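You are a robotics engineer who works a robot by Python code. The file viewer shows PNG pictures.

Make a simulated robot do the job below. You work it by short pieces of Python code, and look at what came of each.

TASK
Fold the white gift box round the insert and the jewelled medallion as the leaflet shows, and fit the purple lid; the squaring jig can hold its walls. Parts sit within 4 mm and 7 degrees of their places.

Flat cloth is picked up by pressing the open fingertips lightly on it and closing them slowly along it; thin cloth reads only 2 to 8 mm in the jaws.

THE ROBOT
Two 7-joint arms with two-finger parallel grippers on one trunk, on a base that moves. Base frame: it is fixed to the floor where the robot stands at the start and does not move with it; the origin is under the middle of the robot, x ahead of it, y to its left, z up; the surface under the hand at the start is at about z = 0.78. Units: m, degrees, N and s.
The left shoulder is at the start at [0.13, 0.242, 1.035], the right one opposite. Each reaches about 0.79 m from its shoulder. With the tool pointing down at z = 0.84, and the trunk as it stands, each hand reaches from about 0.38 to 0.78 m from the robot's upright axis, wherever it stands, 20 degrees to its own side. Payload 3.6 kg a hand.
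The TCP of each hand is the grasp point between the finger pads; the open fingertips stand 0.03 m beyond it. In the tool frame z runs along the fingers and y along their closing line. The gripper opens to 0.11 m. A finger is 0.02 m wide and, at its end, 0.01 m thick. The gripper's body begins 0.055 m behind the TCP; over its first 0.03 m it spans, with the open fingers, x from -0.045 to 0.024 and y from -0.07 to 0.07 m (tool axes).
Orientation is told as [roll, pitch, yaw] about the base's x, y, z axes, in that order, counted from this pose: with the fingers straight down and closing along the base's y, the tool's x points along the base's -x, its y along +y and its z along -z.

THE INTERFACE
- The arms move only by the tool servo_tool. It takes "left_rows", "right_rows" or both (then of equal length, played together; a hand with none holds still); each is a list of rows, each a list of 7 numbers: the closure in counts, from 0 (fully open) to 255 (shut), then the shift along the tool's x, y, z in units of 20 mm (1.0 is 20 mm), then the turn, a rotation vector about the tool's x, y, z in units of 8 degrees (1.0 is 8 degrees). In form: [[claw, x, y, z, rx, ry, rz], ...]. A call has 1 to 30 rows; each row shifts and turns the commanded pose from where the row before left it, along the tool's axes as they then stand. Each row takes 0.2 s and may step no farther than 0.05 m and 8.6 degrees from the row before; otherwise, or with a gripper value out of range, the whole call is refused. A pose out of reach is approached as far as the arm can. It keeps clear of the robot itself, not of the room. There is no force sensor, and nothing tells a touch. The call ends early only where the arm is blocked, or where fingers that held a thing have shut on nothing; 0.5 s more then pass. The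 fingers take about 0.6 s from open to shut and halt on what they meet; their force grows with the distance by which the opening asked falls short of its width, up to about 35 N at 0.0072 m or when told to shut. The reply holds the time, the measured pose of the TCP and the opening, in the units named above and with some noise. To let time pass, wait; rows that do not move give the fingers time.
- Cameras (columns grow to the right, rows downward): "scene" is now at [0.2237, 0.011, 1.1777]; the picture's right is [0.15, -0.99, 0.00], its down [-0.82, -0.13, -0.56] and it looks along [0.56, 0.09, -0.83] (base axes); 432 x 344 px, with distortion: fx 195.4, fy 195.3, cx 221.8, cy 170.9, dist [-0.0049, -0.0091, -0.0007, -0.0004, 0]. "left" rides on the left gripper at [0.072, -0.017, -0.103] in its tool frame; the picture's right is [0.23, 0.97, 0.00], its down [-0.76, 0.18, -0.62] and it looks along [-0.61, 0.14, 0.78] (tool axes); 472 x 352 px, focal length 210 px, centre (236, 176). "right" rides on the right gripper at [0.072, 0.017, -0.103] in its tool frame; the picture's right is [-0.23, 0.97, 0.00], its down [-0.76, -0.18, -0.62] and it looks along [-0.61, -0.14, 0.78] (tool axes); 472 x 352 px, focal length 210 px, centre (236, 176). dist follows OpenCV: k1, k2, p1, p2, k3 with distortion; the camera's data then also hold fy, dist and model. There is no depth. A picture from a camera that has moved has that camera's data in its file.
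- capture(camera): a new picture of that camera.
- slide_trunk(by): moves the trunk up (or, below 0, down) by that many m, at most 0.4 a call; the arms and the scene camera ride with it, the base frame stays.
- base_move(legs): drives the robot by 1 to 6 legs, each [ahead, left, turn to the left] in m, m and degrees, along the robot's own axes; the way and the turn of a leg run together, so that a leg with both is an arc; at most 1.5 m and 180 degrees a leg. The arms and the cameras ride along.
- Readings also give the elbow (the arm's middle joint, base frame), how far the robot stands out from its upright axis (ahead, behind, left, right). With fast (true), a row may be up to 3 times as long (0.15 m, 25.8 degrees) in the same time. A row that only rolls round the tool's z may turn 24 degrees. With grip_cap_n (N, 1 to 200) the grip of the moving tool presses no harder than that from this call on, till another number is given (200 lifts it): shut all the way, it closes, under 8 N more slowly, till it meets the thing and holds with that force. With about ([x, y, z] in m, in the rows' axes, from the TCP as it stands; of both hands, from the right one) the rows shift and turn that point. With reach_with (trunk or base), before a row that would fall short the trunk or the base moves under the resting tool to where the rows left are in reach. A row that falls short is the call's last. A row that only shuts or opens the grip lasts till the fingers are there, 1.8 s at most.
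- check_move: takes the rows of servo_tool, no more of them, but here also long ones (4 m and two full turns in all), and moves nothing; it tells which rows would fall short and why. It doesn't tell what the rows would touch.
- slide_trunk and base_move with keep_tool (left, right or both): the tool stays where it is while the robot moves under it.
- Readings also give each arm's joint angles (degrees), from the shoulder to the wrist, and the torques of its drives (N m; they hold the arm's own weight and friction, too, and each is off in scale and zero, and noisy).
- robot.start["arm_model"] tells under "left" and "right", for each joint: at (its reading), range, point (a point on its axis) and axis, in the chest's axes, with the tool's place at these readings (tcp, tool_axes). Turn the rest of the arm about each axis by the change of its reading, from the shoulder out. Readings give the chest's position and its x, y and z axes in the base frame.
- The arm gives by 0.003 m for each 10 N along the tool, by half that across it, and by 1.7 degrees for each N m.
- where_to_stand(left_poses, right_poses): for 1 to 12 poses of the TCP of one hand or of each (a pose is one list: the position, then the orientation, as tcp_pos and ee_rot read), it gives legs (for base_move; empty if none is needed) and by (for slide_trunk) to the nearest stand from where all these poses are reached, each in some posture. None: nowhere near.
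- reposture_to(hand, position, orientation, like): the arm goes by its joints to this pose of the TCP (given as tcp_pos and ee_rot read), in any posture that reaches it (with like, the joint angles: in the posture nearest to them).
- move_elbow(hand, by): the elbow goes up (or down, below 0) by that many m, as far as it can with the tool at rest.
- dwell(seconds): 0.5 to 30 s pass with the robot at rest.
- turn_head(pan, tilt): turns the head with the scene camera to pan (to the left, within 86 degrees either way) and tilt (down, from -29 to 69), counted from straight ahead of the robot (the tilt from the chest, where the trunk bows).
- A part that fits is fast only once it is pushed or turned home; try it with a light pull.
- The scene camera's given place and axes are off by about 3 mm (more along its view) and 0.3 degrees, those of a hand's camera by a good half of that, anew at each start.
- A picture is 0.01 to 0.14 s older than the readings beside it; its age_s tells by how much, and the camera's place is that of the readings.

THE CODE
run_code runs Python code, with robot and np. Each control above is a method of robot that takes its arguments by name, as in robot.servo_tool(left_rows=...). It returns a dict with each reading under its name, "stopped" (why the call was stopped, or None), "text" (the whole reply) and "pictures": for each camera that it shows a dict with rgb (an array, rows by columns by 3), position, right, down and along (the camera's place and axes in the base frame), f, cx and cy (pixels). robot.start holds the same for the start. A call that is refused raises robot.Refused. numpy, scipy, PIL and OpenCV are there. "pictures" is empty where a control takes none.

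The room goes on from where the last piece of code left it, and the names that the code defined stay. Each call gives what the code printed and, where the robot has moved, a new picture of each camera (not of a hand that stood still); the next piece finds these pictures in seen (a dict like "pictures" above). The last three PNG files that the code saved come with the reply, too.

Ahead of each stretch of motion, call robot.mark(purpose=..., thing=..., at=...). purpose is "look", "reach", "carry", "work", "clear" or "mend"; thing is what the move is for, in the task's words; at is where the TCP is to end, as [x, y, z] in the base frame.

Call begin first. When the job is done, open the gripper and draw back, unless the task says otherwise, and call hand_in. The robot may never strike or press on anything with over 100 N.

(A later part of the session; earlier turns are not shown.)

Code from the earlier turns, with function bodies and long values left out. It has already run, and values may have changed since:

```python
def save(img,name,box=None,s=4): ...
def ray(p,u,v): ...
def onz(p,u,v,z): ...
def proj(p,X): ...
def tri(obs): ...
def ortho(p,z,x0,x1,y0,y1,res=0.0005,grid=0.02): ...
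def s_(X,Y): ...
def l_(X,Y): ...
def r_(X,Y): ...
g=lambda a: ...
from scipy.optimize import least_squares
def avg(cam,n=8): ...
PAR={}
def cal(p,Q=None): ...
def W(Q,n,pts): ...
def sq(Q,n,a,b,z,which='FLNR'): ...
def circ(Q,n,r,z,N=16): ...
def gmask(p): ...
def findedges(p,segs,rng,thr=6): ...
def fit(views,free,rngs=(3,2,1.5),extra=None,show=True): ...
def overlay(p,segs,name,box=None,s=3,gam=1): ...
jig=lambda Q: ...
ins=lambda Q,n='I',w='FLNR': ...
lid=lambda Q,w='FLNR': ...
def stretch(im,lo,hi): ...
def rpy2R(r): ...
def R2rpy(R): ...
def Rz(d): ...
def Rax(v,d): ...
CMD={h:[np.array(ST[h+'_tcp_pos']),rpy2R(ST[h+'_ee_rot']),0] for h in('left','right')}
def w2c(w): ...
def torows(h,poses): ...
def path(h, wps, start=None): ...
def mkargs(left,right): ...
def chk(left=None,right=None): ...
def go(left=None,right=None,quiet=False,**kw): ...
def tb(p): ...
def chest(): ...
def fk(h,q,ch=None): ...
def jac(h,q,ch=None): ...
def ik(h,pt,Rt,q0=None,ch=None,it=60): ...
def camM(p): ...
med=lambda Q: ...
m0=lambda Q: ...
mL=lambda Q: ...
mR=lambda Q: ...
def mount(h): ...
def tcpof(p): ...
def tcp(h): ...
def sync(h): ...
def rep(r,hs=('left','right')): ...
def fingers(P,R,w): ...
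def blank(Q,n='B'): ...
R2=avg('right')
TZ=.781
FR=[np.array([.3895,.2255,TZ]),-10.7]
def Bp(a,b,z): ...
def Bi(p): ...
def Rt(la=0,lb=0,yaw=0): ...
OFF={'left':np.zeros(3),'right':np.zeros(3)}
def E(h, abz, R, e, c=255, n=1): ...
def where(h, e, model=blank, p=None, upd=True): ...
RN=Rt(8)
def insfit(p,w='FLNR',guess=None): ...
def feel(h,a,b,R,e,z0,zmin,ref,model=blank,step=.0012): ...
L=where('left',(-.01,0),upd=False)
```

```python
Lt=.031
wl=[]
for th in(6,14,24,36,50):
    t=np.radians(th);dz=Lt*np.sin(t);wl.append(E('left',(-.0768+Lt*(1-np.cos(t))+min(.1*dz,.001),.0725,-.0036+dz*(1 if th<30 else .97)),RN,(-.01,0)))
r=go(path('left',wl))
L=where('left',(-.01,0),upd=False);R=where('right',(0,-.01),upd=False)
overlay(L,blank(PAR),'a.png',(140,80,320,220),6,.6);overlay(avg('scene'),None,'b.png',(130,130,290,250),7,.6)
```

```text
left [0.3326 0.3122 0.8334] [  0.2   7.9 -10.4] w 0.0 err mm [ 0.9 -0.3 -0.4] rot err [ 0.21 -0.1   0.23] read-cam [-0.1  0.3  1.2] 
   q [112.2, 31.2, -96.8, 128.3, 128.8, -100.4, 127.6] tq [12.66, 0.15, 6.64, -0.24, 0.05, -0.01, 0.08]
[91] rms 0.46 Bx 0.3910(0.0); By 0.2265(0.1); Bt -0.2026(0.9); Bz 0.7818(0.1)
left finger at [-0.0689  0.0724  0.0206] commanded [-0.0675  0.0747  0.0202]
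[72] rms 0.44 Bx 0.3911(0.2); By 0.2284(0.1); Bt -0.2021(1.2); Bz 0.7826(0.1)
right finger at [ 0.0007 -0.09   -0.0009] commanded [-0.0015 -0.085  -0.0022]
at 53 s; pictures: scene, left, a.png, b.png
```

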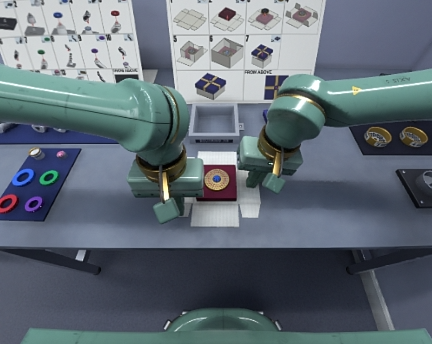

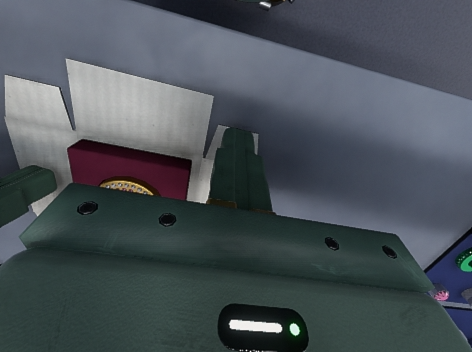

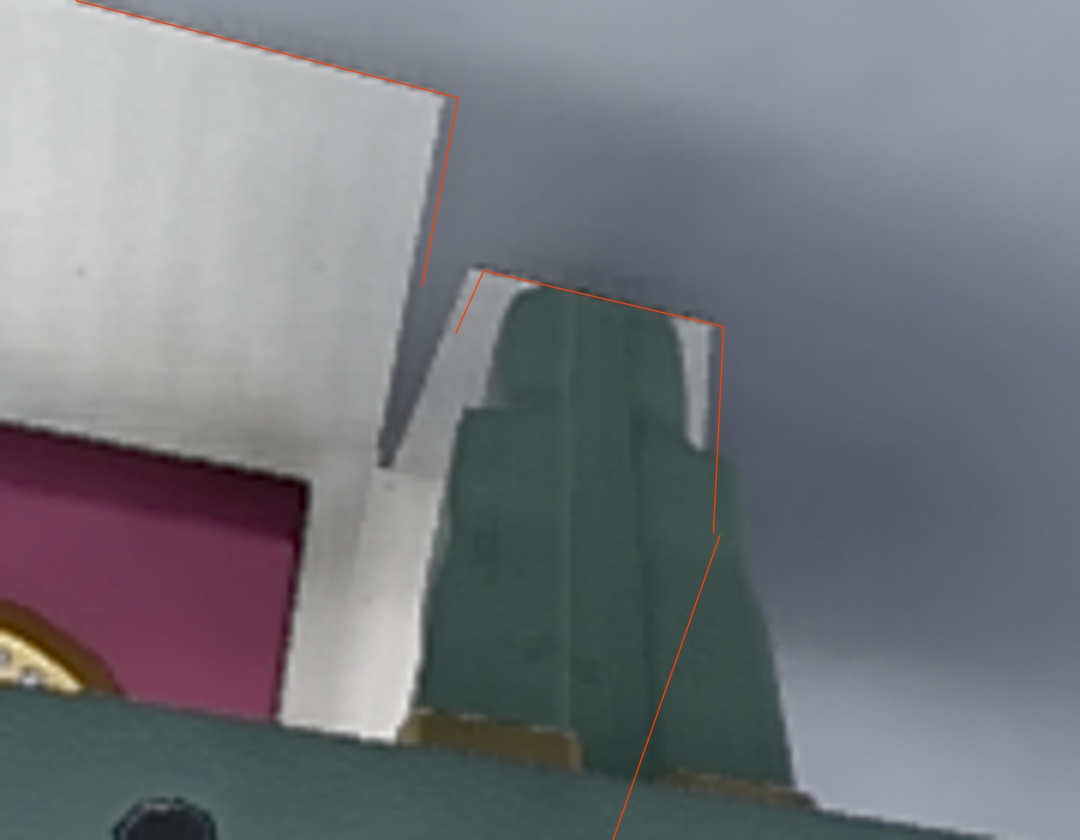

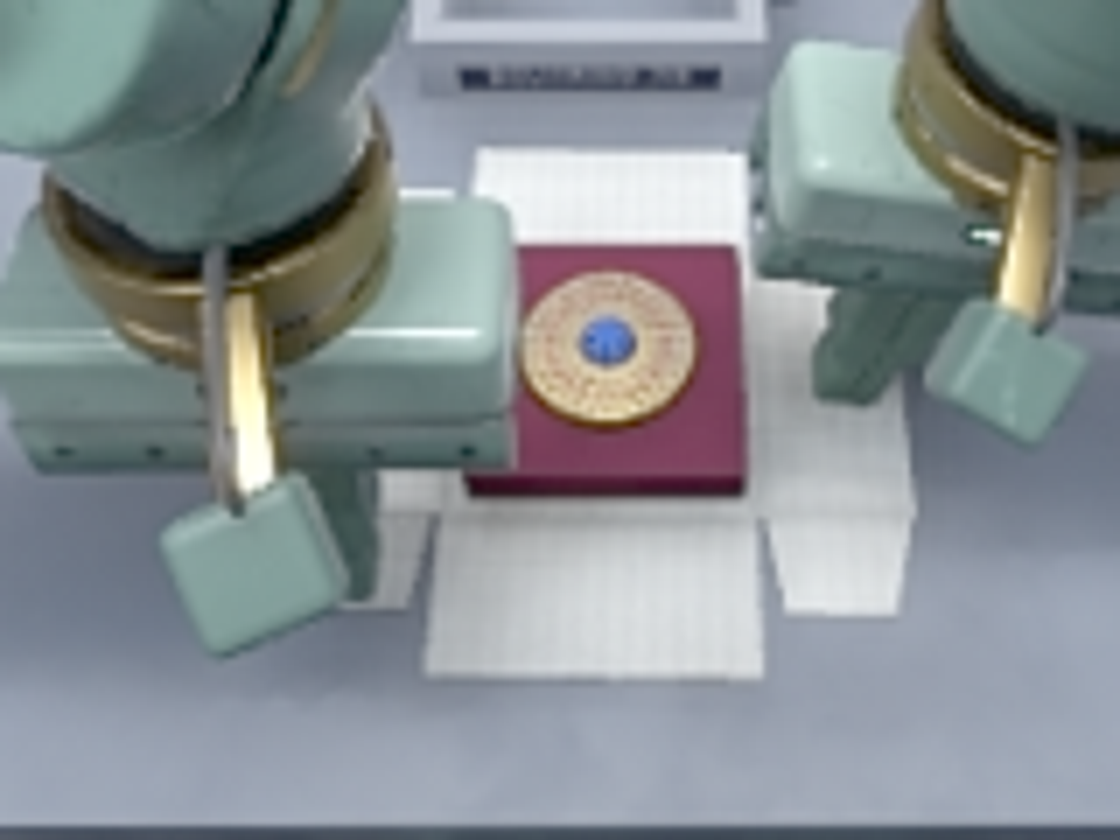

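```python
import inspect
def fit(views,free,rngs=(3,2,1.5),extra=None,show=True):
    for rng in rngs:
        E_=[findedges(p,f(PAR),rng) for p,f in views];sg_=.35 if rng==rngs[-1] else rng/3
        x0=np.array([PAR[k] for k in free])
        def res(x):
            Q=dict(PAR);Q.update(zip(free,x));r=[]
            for (p,f),e in zip(views,E_):
                if not len(e):continue
                uv=proj(cal(p,Q),f(Q))[e[:,0].astype(int)];d=uv[:,1]-uv[:,0];d/=np.linalg.norm(d,axis=1)[:,None]
                v=e[:,1:]-uv[:,0];rr=(v[:,0]*d[:,1]-v[:,1]*d[:,0])/sg_
                r.append(np.sign(rr)*np.sqrt(np.log1p(rr*rr)))
            for k,v,v0 in zip(free,x,x0):
                if k[:-1] in('scene','left','right'):
                    sg=[.003,.003,.005,.005,.005,.005][int(k[-1])]*(1 if k[0]=='s' else .6);r.append([v/sg])
                else:r.append([(v-v0)/(.2 if k[-1]=='t' else .01)])
            if extra:r.append(extra(Q))
            return np.concatenate(r)
        s=least_squares(res,x0,x_scale=1e-3,max_nfev=30);PAR.update(zip(free,s.x))
    sd=np.sqrt(np.diag(np.linalg.inv(s.jac.T@s.jac)))
    if show:print([len(e) for e in E_],'rms',np.sqrt(np.mean(s.fun**2)).round(2),'; '.join('%s %.4f(%.1f)'%(k,PAR[k],d*1000) for k,d in zip(free,sd)))
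TIPS={'left':.0287,'right':.0305}
def E(h,abz,R,e,c=255,n=1): return (Bp(*(np.array(abz)+OFF[h]))-R@np.array([e[0],e[1],TIPS[h]]),R,c,n)
def where(h,e,model=blank,p=None,upd=True):
    p=p or avg(h,4);fit([(p,model)],['Bx','By','Bt','Bz'],(6,3,2))
    P,R=tcpof(p);v=np.array([e[0],e[1],TIPS[h]]);q=Rz(np.degrees(PAR['Bt'])).T@(P+R@v-[PAR['Bx'],PAR['By'],PAR['Bz']-.0015])
    c=Bi(CMD[h][0]+CMD[h][1]@v);print(h,'finger at',q,'commanded',c-OFF[h])
    if upd:OFF[h]=c-q
    return p
FR[0]=np.array([.391,.2265,TZ]);FR[1]=-11.7
L=where('left',(-.01,0))
RF=Rt(-4);eF=(.01,0)
wl=[E('left',(.075,.073,.015),RF,eF,n=5),E('left',(.083,.073,.003),RF,eF,n=2)]
robot.mark(purpose='reach',thing='white gift box (far left tab)',at=wl[-1][0].tolist())
r=go(path('left',wl),path('right',[(CMD['right'][0]+[0,0,-.0035],None,None,3)]))
L=where('left',eF);R=where('right',(0,-.01),upd=False)
overlay(L,blank(PAR),'a.png',(140,40,320,180),6,.6);overlay(R,None,'b.png',(292,80,472,220),6,.7)
```

```text
[90] rms 0.46 Bx 0.3910(0.1); By 0.2265(0.1); Bt -0.2024(0.9); Bz 0.7818(0.1)
left finger at [-0.0685  0.0724  0.0233] commanded [-0.0669  0.07    0.0222]
left [0.496  0.2792 0.8137] [  0.1  -4.  -11.7] w 0.0 err mm [ 2.2 -0.4  0.7] rot err [ 0.12  0.   -0.03] read-cam [0.4 0.1 0.5] 
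   q [106.0, 26.7, -93.1, 99.7, 115.8, -102.8, 104.8] tq [15.67, 0.06, 7.77, 0.28, -0.21, 0.03, 0.11]
right [0.3729 0.1436 0.8127] [ 11.7  -0.1 -10.4] w 0.0 err mm [ 0.1 -1.8  4.5] rot err [-0.35 -0.01  0.32] read-cam [ 2.4 -0.4 -0.7] 
   q [113.6, 32.6, -103.4, 119.7, -112.8, 79.2, -116.4] tq [12.36, -0.5, 2.45, -0.78, -0.04, -0.03, -0.05]
[96] rms 0.46 Bx 0.3933(0.1); By 0.2273(0.1); Bt -0.2033(0.8); Bz 0.7826(0.1)
left finger at [0.0821 0.0717 0.0032] commanded [0.083 0.073 0.003]
[72] rms 0.39 Bx 0.3895(0.2); By 0.2286(0.1); Bt -0.1999(1.2); Bz 0.7824(0.1)
right finger at [ 0.0007 -0.0902 -0.0001] commanded [ 0.0002 -0.0895 -0.0055]
at 55 s; pictures: scene, left, a.png, b.png
```

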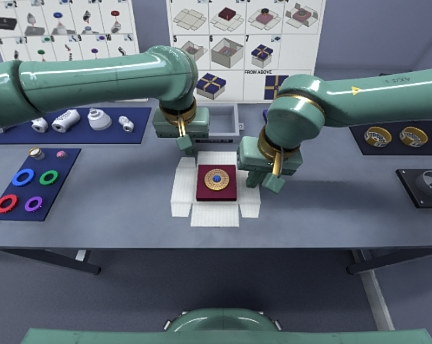

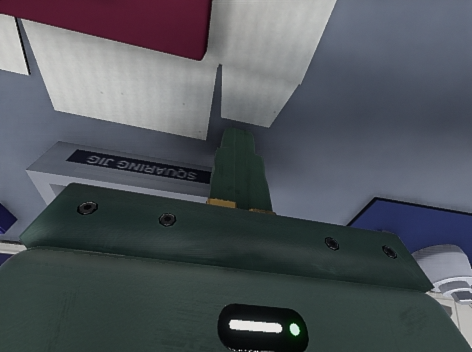

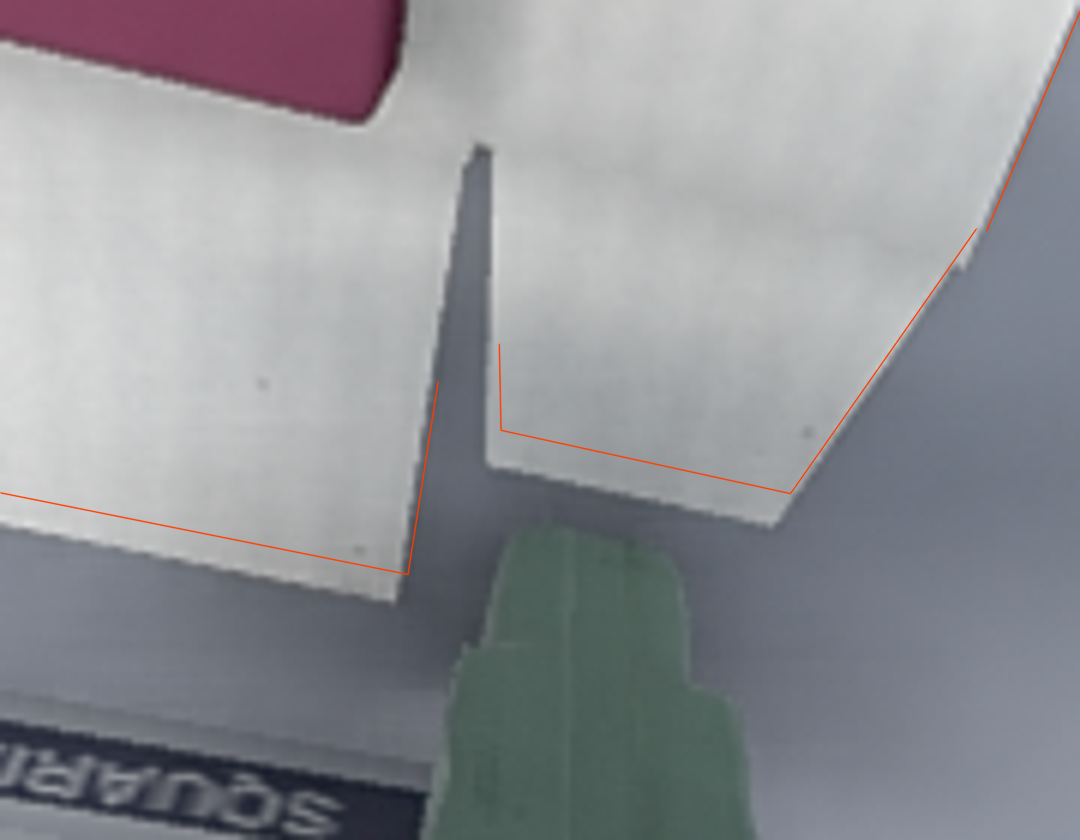

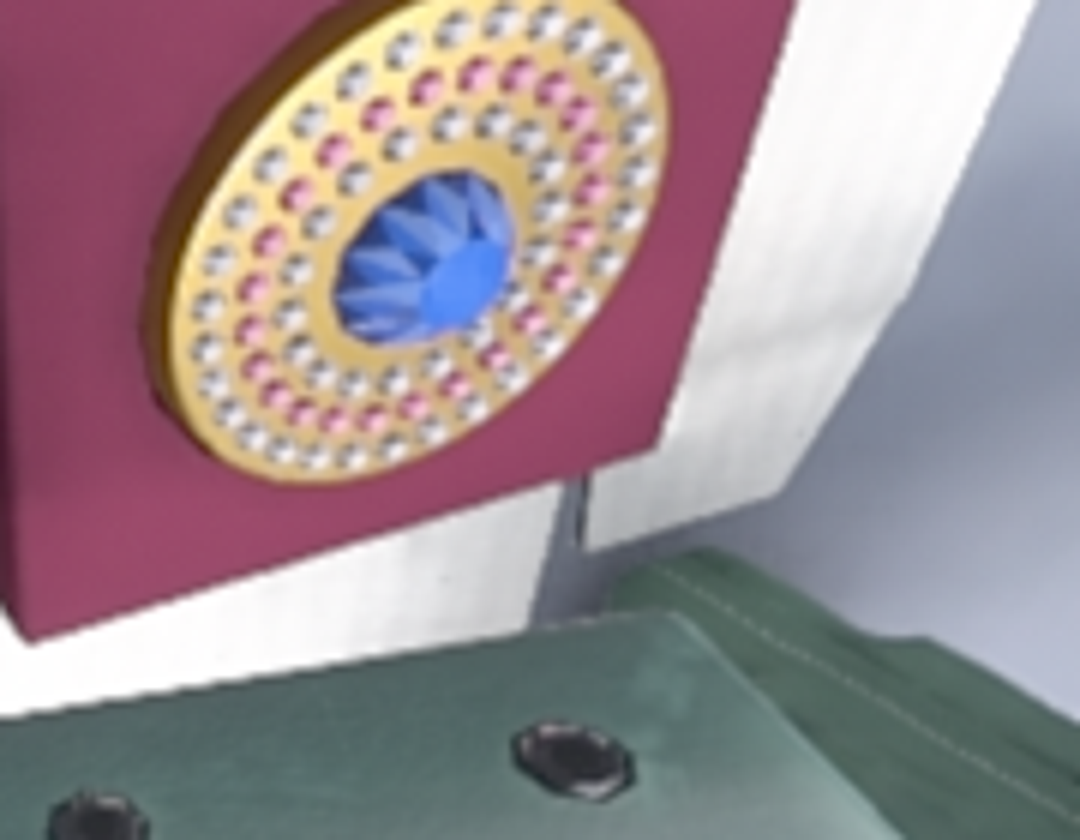

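```python
robot.mark(purpose='work',thing='white gift box (far left tab)',at=E('left',(.04,.073,.02),RF,eF)[0].tolist())
r=go(path('left',[E('left',(.081,.073,-.0008),RF,eF,n=1),E('left',(.0765,.073,-.0007),RF,eF,n=2)]))
R=where('right',(0,-.01),upd=False);L=where('left',eF,upd=False)
overlay(L,blank(PAR),'a.png',(180,80,300,160),9,.6)
```

```text
left [0.49   0.2829 0.8103] [ -0.2  -4.1 -11.8] w 0.0 err mm [1.4 0.8 1.3] rot err [-0.24 -0.02 -0.1 ] read-cam [ 1.9 -1.8  0.1] 
   q [105.6, 27.4, -93.3, 101.2, 114.9, -102.2, 105.4] tq [13.92, -0.2, 6.16, 0.66, 0.32, -0.16, 0.16]
[60] rms 0.41 Bx 0.3894(0.2); By 0.2287(0.1); Bt -0.1994(1.7); Bz 0.7823(0.1)
right finger at [ 0.0009 -0.0903 -0.    ] commanded [ 0.0002 -0.0895 -0.0055]
[78] rms 0.41 Bx 0.3912(0.1); By 0.2283(0.1); Bt -0.2024(1.2); Bz 0.7830(0.1)
left finger at [ 0.0779  0.0733 -0.0005] commanded [ 0.0765  0.073  -0.0007]
at 56 s; pictures: scene, left, a.png
```

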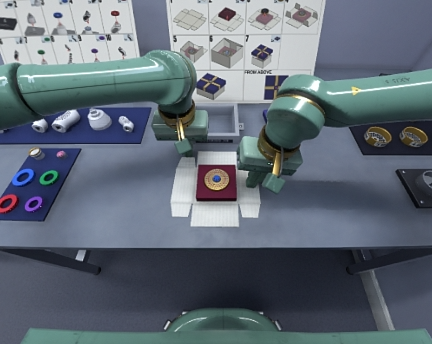

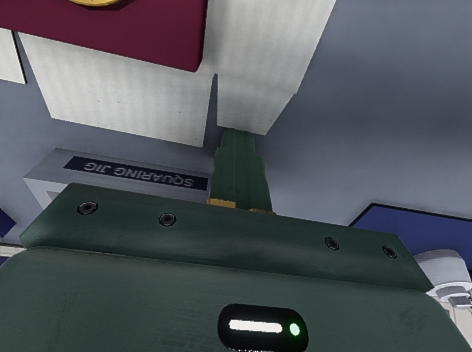

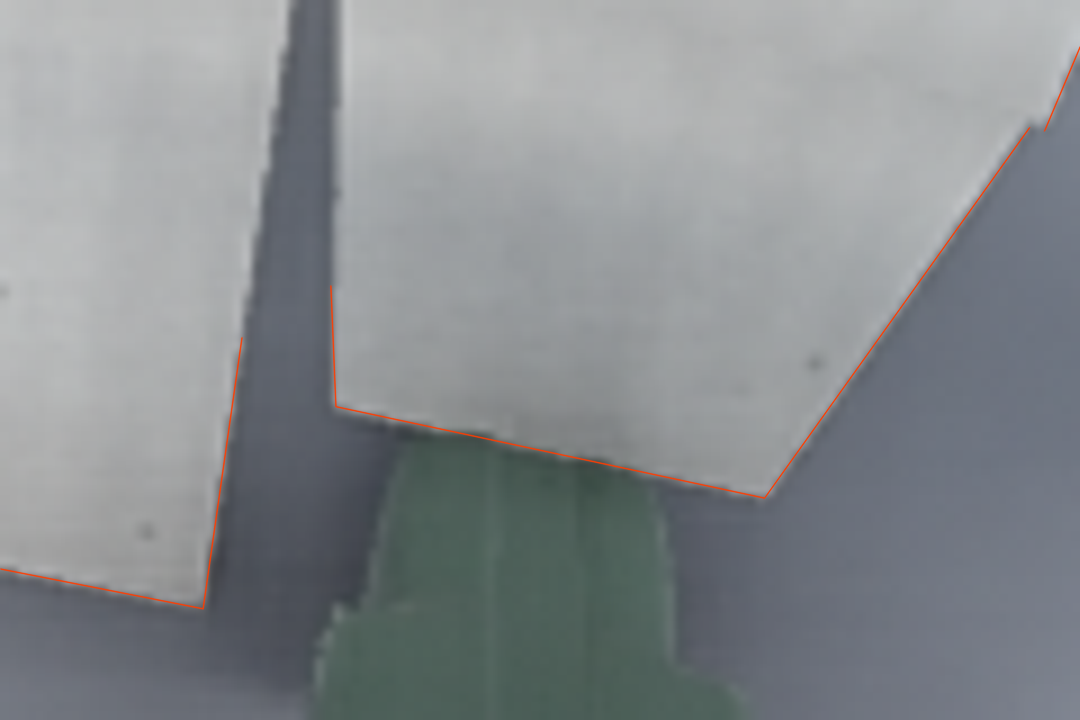

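```python
for k in('wLt','wRt','wFt','wNt','FLt','FRt','NLt','NRt'):PAR[k]=0.
HB=.0500;HA=.0500
def side(Q,s,a,b,n=0):
    t=Q['wLt' if s>0 else 'wRt'];u=b-HB
    return [a,s*(HB+u*np.cos(t)-n*np.sin(t)),Q['Bz']+u*np.sin(t)+n*np.cos(t)]
def tabp(Q,f,s,a,b):
    t=Q[('F' if f>0 else 'N')+('L' if s>0 else 'R')+'t'];v=a-Q['ta']
    return side(Q,s,f*(Q['ta']+v*np.cos(t)),b,v*np.sin(t))
def endp(Q,f,a,b):
    t=Q['wFt' if f>0 else 'wNt'];u=a-HA
    return [f*(HA+u*np.cos(t)),b,Q['Bz']+u*np.sin(t)]
def box(Q,only=None):
    o=[]
    def add(k,sg):
        if only is None or k in only:o.append(sg)
    for f,kf in((1,'F'),(-1,'N')):
        add('w'+kf,[endp(Q,f,Q['La'],-Q['wb']),endp(Q,f,Q['La'],Q['wb'])])
        add('wL' if f>0 else 'wR',[side(Q,f,-Q['ta'],Q['Lb']),side(Q,f,Q['ta'],Q['Lb'])])
        for s,ks in((1,'L'),(-1,'R')):
            add('w'+kf,[endp(Q,f,Q['La'],s*Q['wb']),endp(Q,f,.065,s*Q['wb'])])
            add(kf+ks,[tabp(Q,f,s,Q['tL'],Q['tb1']),tabp(Q,f,s,Q['tL'],Q['tb2'])])
            add(kf+ks,[tabp(Q,f,s,Q['tL'],Q['tb2']),tabp(Q,f,s,Q['ta'],Q['tb3'])])
            add(kf+ks,[tabp(Q,f,s,Q['tL'],Q['tb1']),tabp(Q,f,s,.5*Q['tL']+.5*Q['ta'],.5*Q['tb1']+.5*.0518)])
    return W(Q,'B',o)
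r=go(path('left',[E('left',(a,.073,z),RF,eF) for a,z in((.0753,.002),(.0743,.0045),(.0730,.008))]))
L=avg('left',1);R=avg('right',1)
where('right',(0,-.01),p=R,upd=False);overlay(R,box(PAR),'b.png',(172,0,472,220),4,.7)
where('left',eF,p=L,upd=False)
overlay(L,box(PAR),'a.png',(100,20,320,160),5,.6)
```

```text
left [0.4854 0.2823 0.8179] [ -0.   -4.  -11.7] w 0.0 err mm [ 0.3 -0.5  0.2] rot err [ 0.    0.03 -0.03] read-cam [0.2 0.3 0.6] 
   q [106.9, 27.7, -93.4, 102.5, 116.4, -102.9, 106.5] tq [14.7, 0.12, 7.65, -0.28, -0.16, -0.08, 0.01]
[65] rms 0.54 Bx 0.3894(0.2); By 0.2281(0.1); Bt -0.1908(1.3); Bz 0.7833(0.1)
right finger at [ 0.0006 -0.0902 -0.0004] commanded [ 0.0002 -0.0895 -0.0055]
[83] rms 0.49 Bx 0.3911(0.1); By 0.2271(0.1); Bt -0.1926(1.2); Bz 0.7819(0.1)
left finger at [0.0741 0.0723 0.0082] commanded [0.073 0.073 0.008]
at 57 s; pictures: scene, left, b.png, a.png
```

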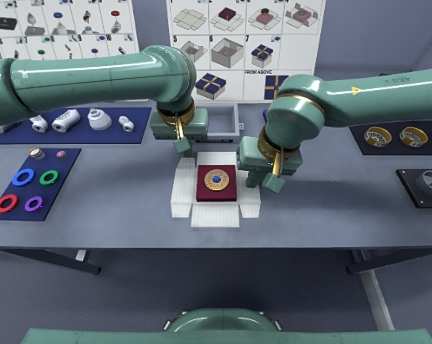

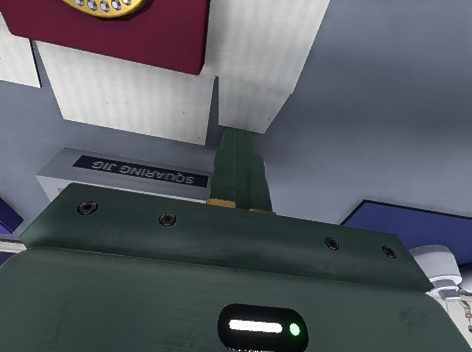

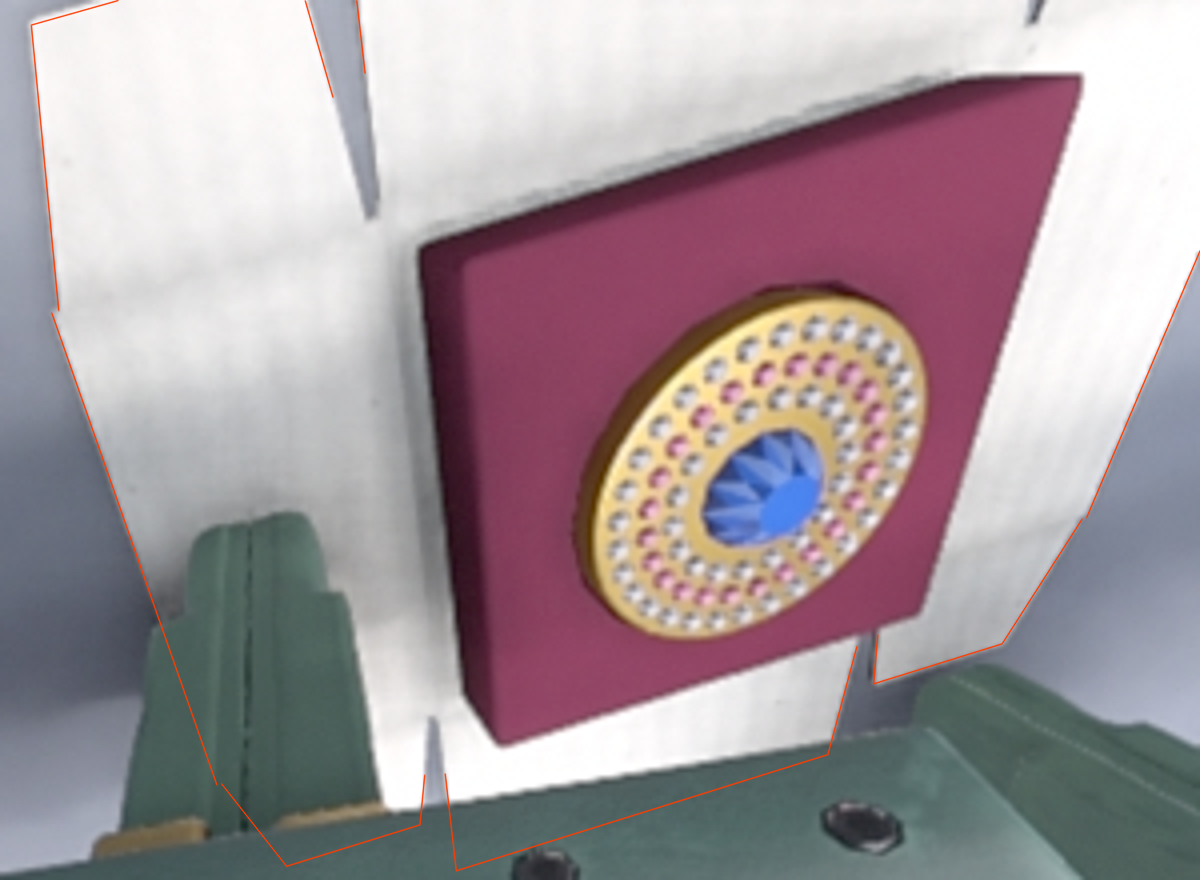

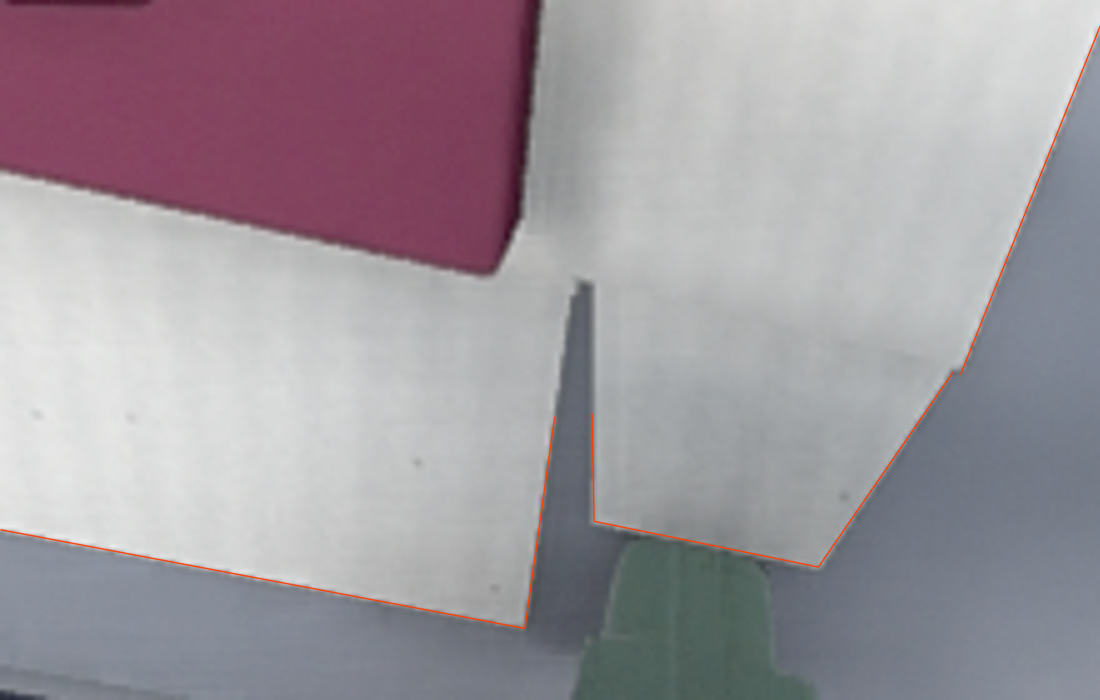

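```python
L=avg('left');R=avg('right')
fit([(L,box)],['Bx','By','Bt','Bz','FLt'],(3,2,1.5));insfit(L,'FR',(0,0))
fit([(R,box)],['Bx','By','Bt','Bz','FLt'],(5,3,2,1.5));insfit(R,'FL',(0,0))
S=avg('scene');fit([(S,box)],['Bx','By','Bt','Bz','FLt','NLt','FRt','NRt'],(4,2,1.5))
overlay(R,None,'a.png',(315,70,420,170),10,.7)
overlay(R2,None,'b.png',(185,90,290,190),10,.7)
overlay(L,None,'c.png',(195,105,285,185),12,.55)
```

```text
[102] rms 0.45 Bx 0.3911(0.1); By 0.2270(0.1); Bt -0.1921(1.1); Bz 0.7818(0.1); FLt 0.0295(11.7)
[23] rms 0.28 Kx 0.3908(3.0); Ky 0.2254(1.5); Kt -0.1804(2.0); Kz 0.7998(9.4)
insert in blank [ 0.0001 -0.0017  0.018 ] 0.669686722470289
[77] rms 0.43 Bx 0.3891(0.2); By 0.2282(0.1); Bt -0.1919(0.9); Bz 0.7832(0.1); FLt 0.0162(6.1)
[80] rms 0.31 Kx 0.3897(0.1); Ky 0.2275(0.1); Kt -0.1793(1.5); Kz 0.8010(0.1)
insert in blank [ 0.0008 -0.0006  0.0178] 0.7214814415522767
[82] rms 0.3 Bx 0.3916(0.3); By 0.2270(0.2); Bt -0.1928(2.7); Bz 0.7818(0.5); FLt 0.0571(118.7); NLt -0.0108(35.7); FRt 0.0000(200.0); NRt -0.0779(44.2)
at 57 s; pictures: a.png, b.png, c.png
```

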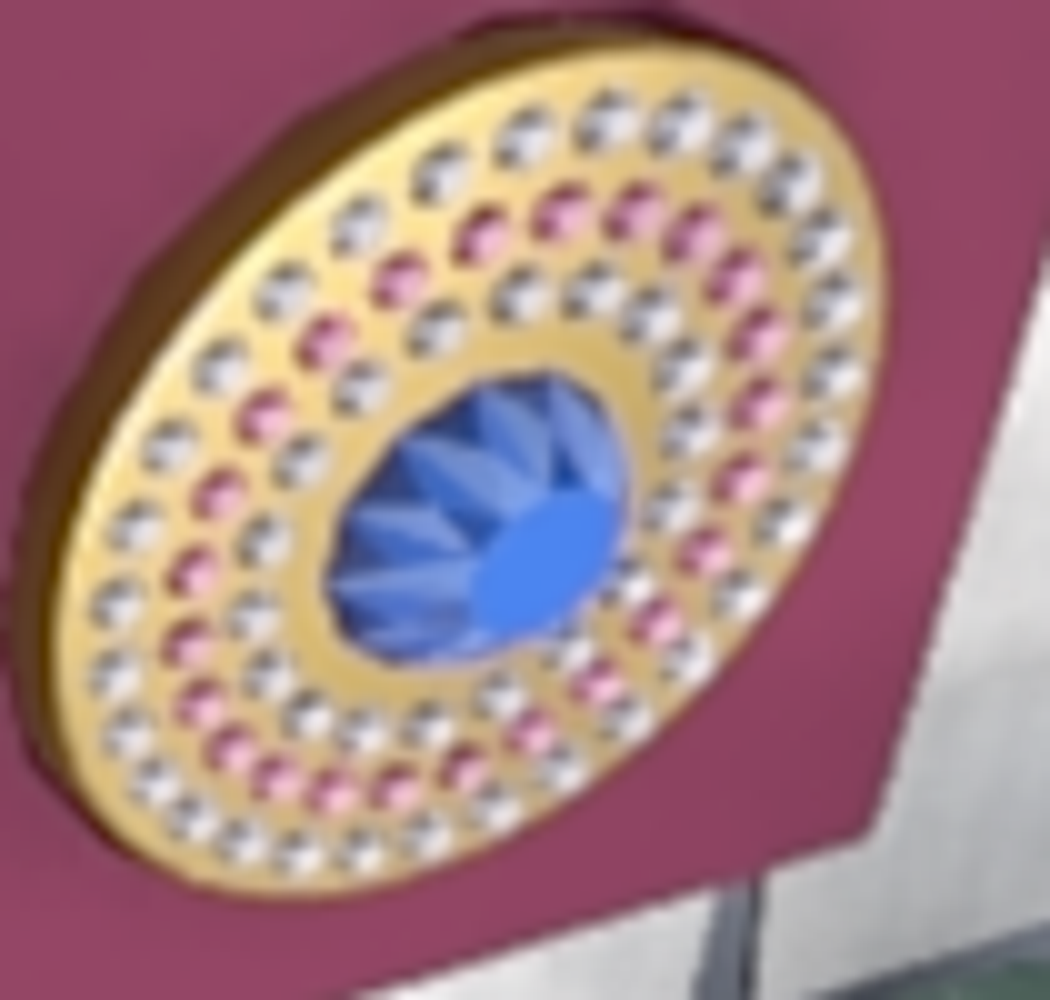

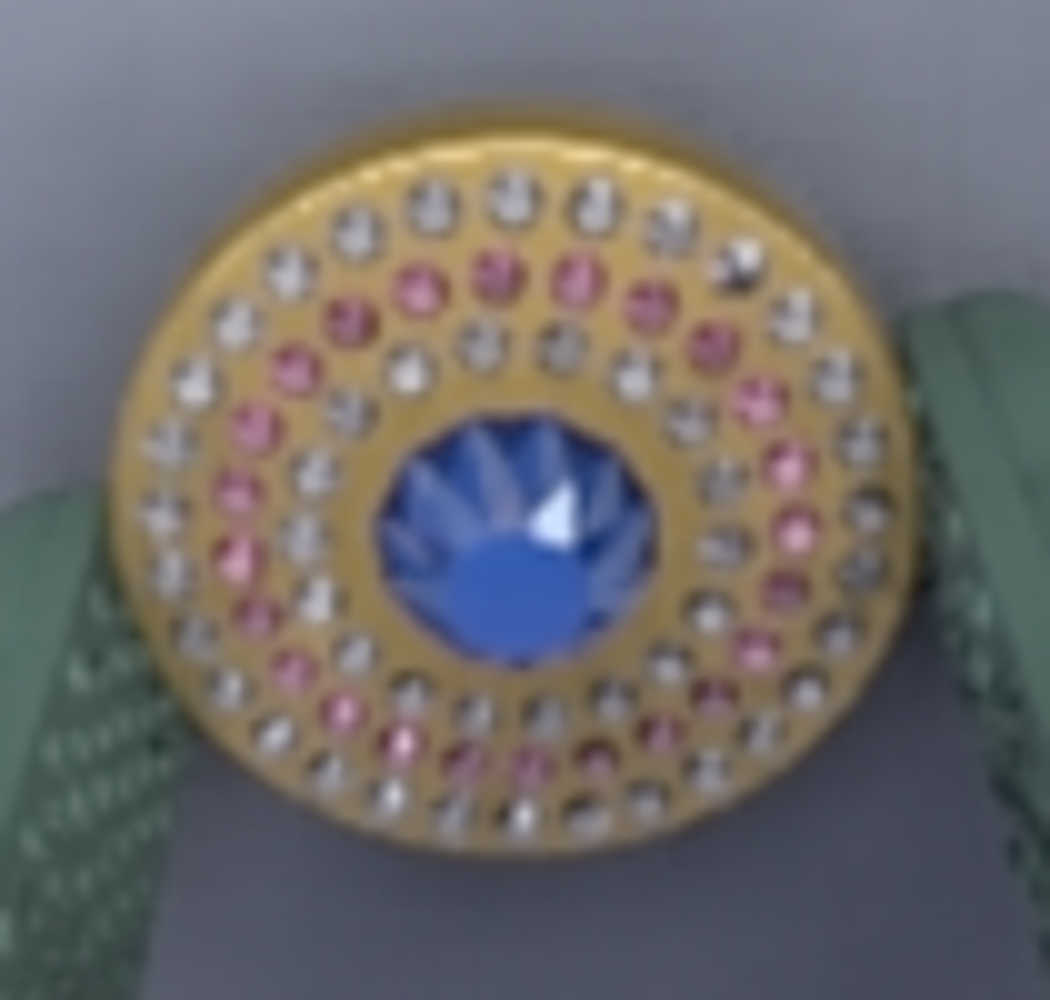

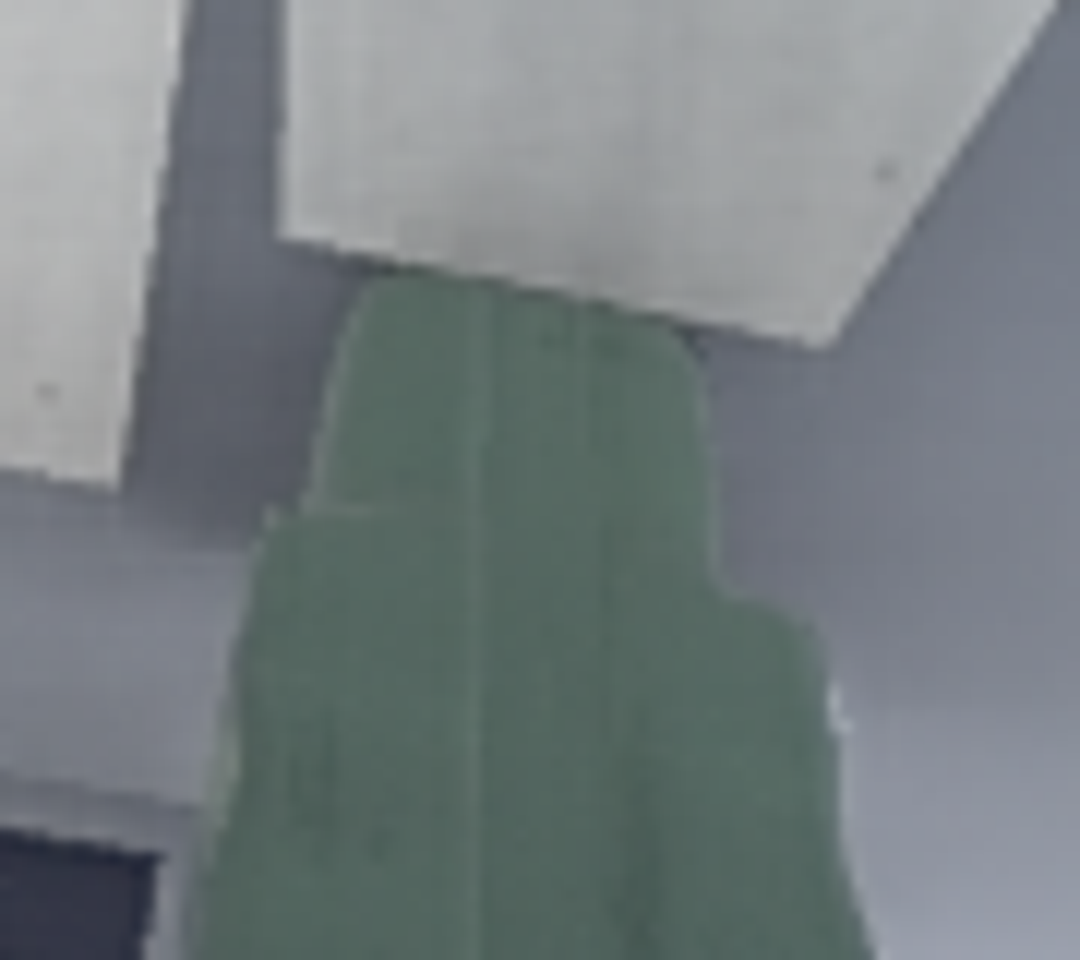

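```python
PAR.update(FLt=.02,NLt=0,NRt=0,FRt=0)
L=where('left',eF,box)
robot.mark(purpose='work',thing='white gift box (far left tab)',at=E('left',(.06,.073,.024),RF,eF)[0].tolist())
r=go(path('left',[E('left',(a,.073,z),RF,eF) for a,z in((.083,.004),(.082,-.0006),(.0795,-.0006),(.0765,-.0004),(.0725,.013),(.061,.023))]))
L=avg('left',1);R=avg('right',1)
where('right',(0,-.01),p=R,upd=False);overlay(R,box(PAR),'b.png',(172,0,472,220),4,.7)
where('left',eF,p=L,upd=False)
overlay(L,box(PAR),'a.png',(100,20,320,160),5,.6)
```

```text
[102] rms 0.46 Bx 0.3911(0.1); By 0.2271(0.1); Bt -0.1924(1.1); Bz 0.7818(0.1)
left finger at [0.074  0.0723 0.0083] commanded [0.073 0.073 0.008]
left [0.4718 0.2884 0.8318] [ -0.   -4.  -11.7] w 0.0 err mm [-0.7  2.3 -0.7] rot err [-0.03  0.02 -0.  ] read-cam [1.9 1.  1.9] 
   q [109.2, 28.9, -93.8, 106.2, 118.6, -103.5, 109.1] tq [15.67, -0.13, 7.87, -0.47, -0.09, -0.19, 0.06]
[73] rms 0.49 Bx 0.3901(0.2); By 0.2284(0.1); Bt -0.1862(1.2); Bz 0.7824(0.1)
right finger at [ 0.0007 -0.0903 -0.0005] commanded [ 0.0002 -0.0895 -0.0055]
[84] rms 0.47 Bx 0.3893(0.1); By 0.2287(0.1); Bt -0.1847(1.3); Bz 0.7821(0.1)
left finger at [0.0622 0.074  0.0219] commanded [0.061 0.073 0.023]
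at 59 s; pictures: scene, left, b.png, a.png
```

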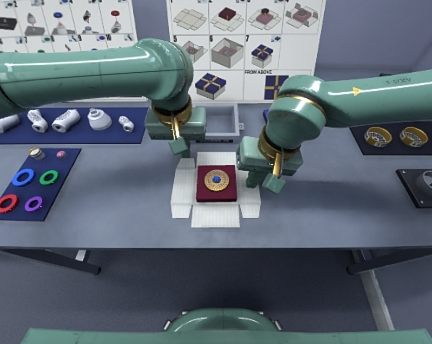

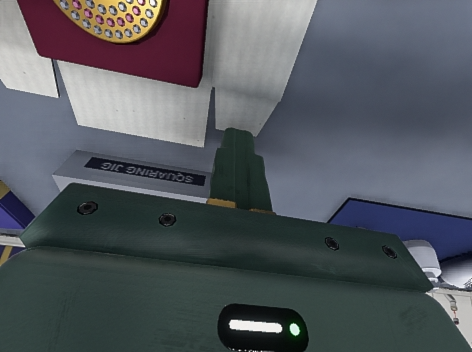

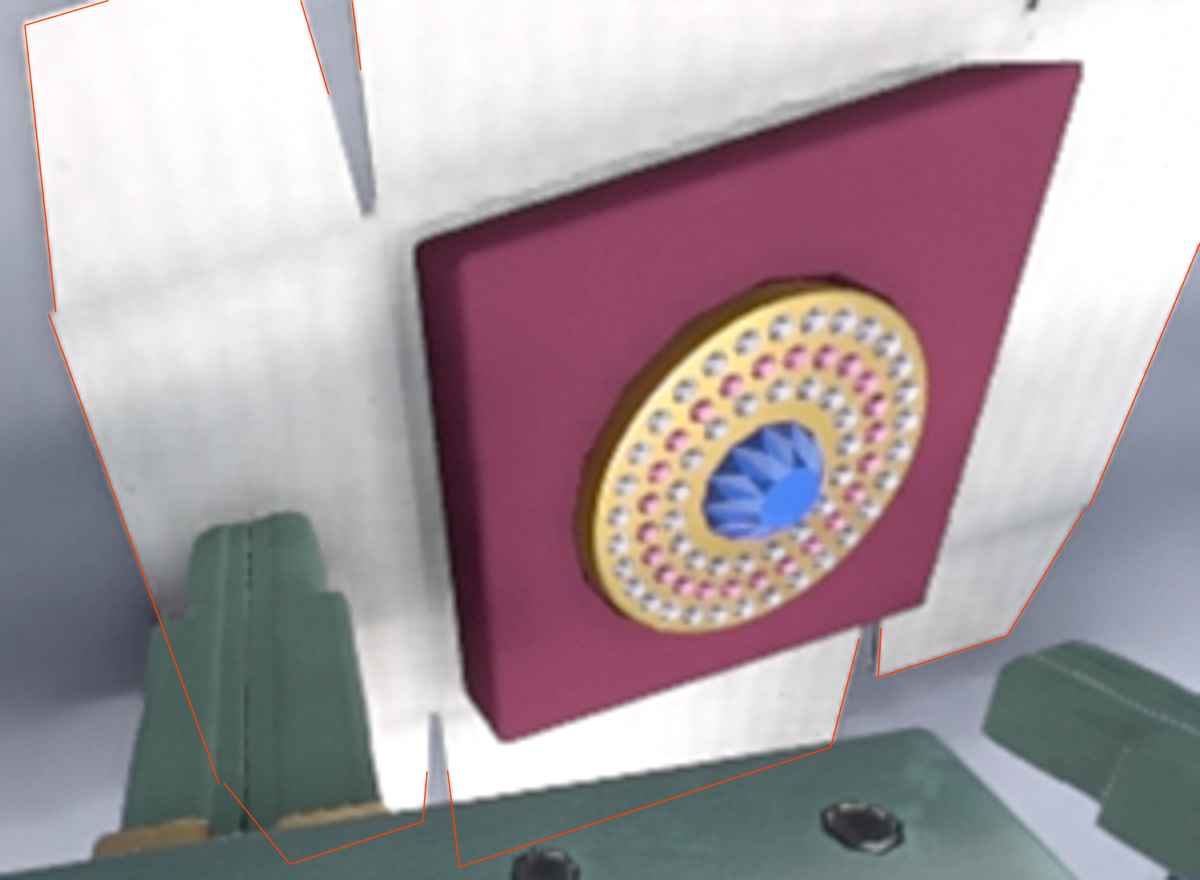

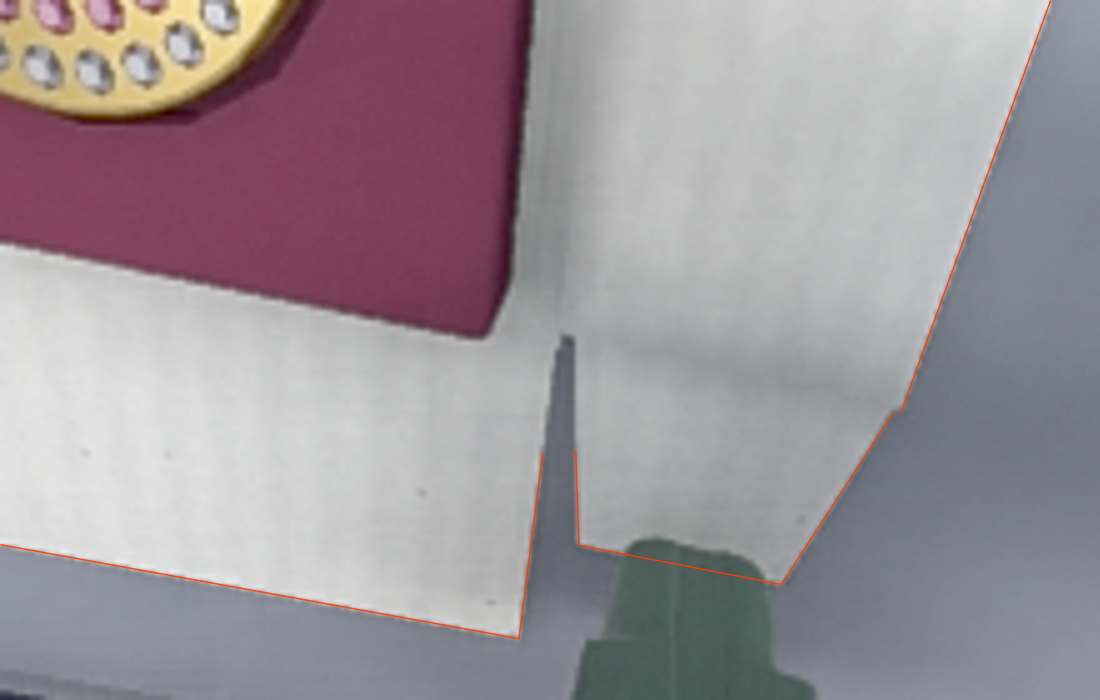

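```python
L=where('left',eF,box)
FR[0]=np.array([.390,.2275,TZ]);FR[1]=-10.7
L=where('left',eF,box,p=L)
w=.07;eB=(0,w/2-.0008);eA=(0,-w/2-.0008-.0015);cw=w2c(w)
wl=[E('left',(.083,.073,.016),Rt(2.5,0,-90),eB,cw),E('left',(.083,.073,.003),Rt(2.5,0,-90),eB,cw,2)]
chk(path('left',wl))
robot.mark(purpose='mend',thing='white gift box (far left tab)',at=wl[-1][0].tolist())
r=go(path('left',wl))
L=where('left',eB,box)
fit([(L,box)],['Bx','By','Bt','Bz','FLt'],(3,2,1.5))
overlay(L,box(PAR),'a.png',(60,20,400,220),4,.6)
```

```text
[99] rms 0.44 Bx 0.3894(0.1); By 0.2287(0.1); Bt -0.1857(1.2); Bz 0.7819(0.1)
left finger at [0.062 0.074 0.022] commanded [0.061 0.073 0.023]
[99] rms 0.44 Bx 0.3894(0.1); By 0.2287(0.1); Bt -0.1857(1.2); Bz 0.7819(0.1)
left finger at [0.062 0.074 0.022] commanded [0.0645 0.0722 0.022 ]
every row is in reach
left [0.4549 0.2903 0.814 ] [  -2.5    0.2 -100.5] w 0.0702 err mm [ 2.2  1.4 -0.2] rot err [ 0.25 -0.01  0.22] read-cam [ 0.4 -0.8  1.5] 
   q [95.3, 27.7, -80.3, 104.8, 123.5, -120.0, 27.3] tq [15.15, 0.7, 7.48, 1.17, -0.1, -0.03, 0.1]
[151] rms 0.53 Bx 0.3886(0.1); By 0.2287(0.0); Bt -0.1856(0.5); Bz 0.7826(0.1)
left finger at [0.0867 0.073  0.0028] commanded [0.083 0.073 0.003]
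[151] rms 0.52 Bx 0.3886(0.1); By 0.2287(0.0); Bt -0.1858(0.6); Bz 0.7826(0.1); FLt 0.0149(9.4)
at 62 s; pictures: scene, left, a.png
```

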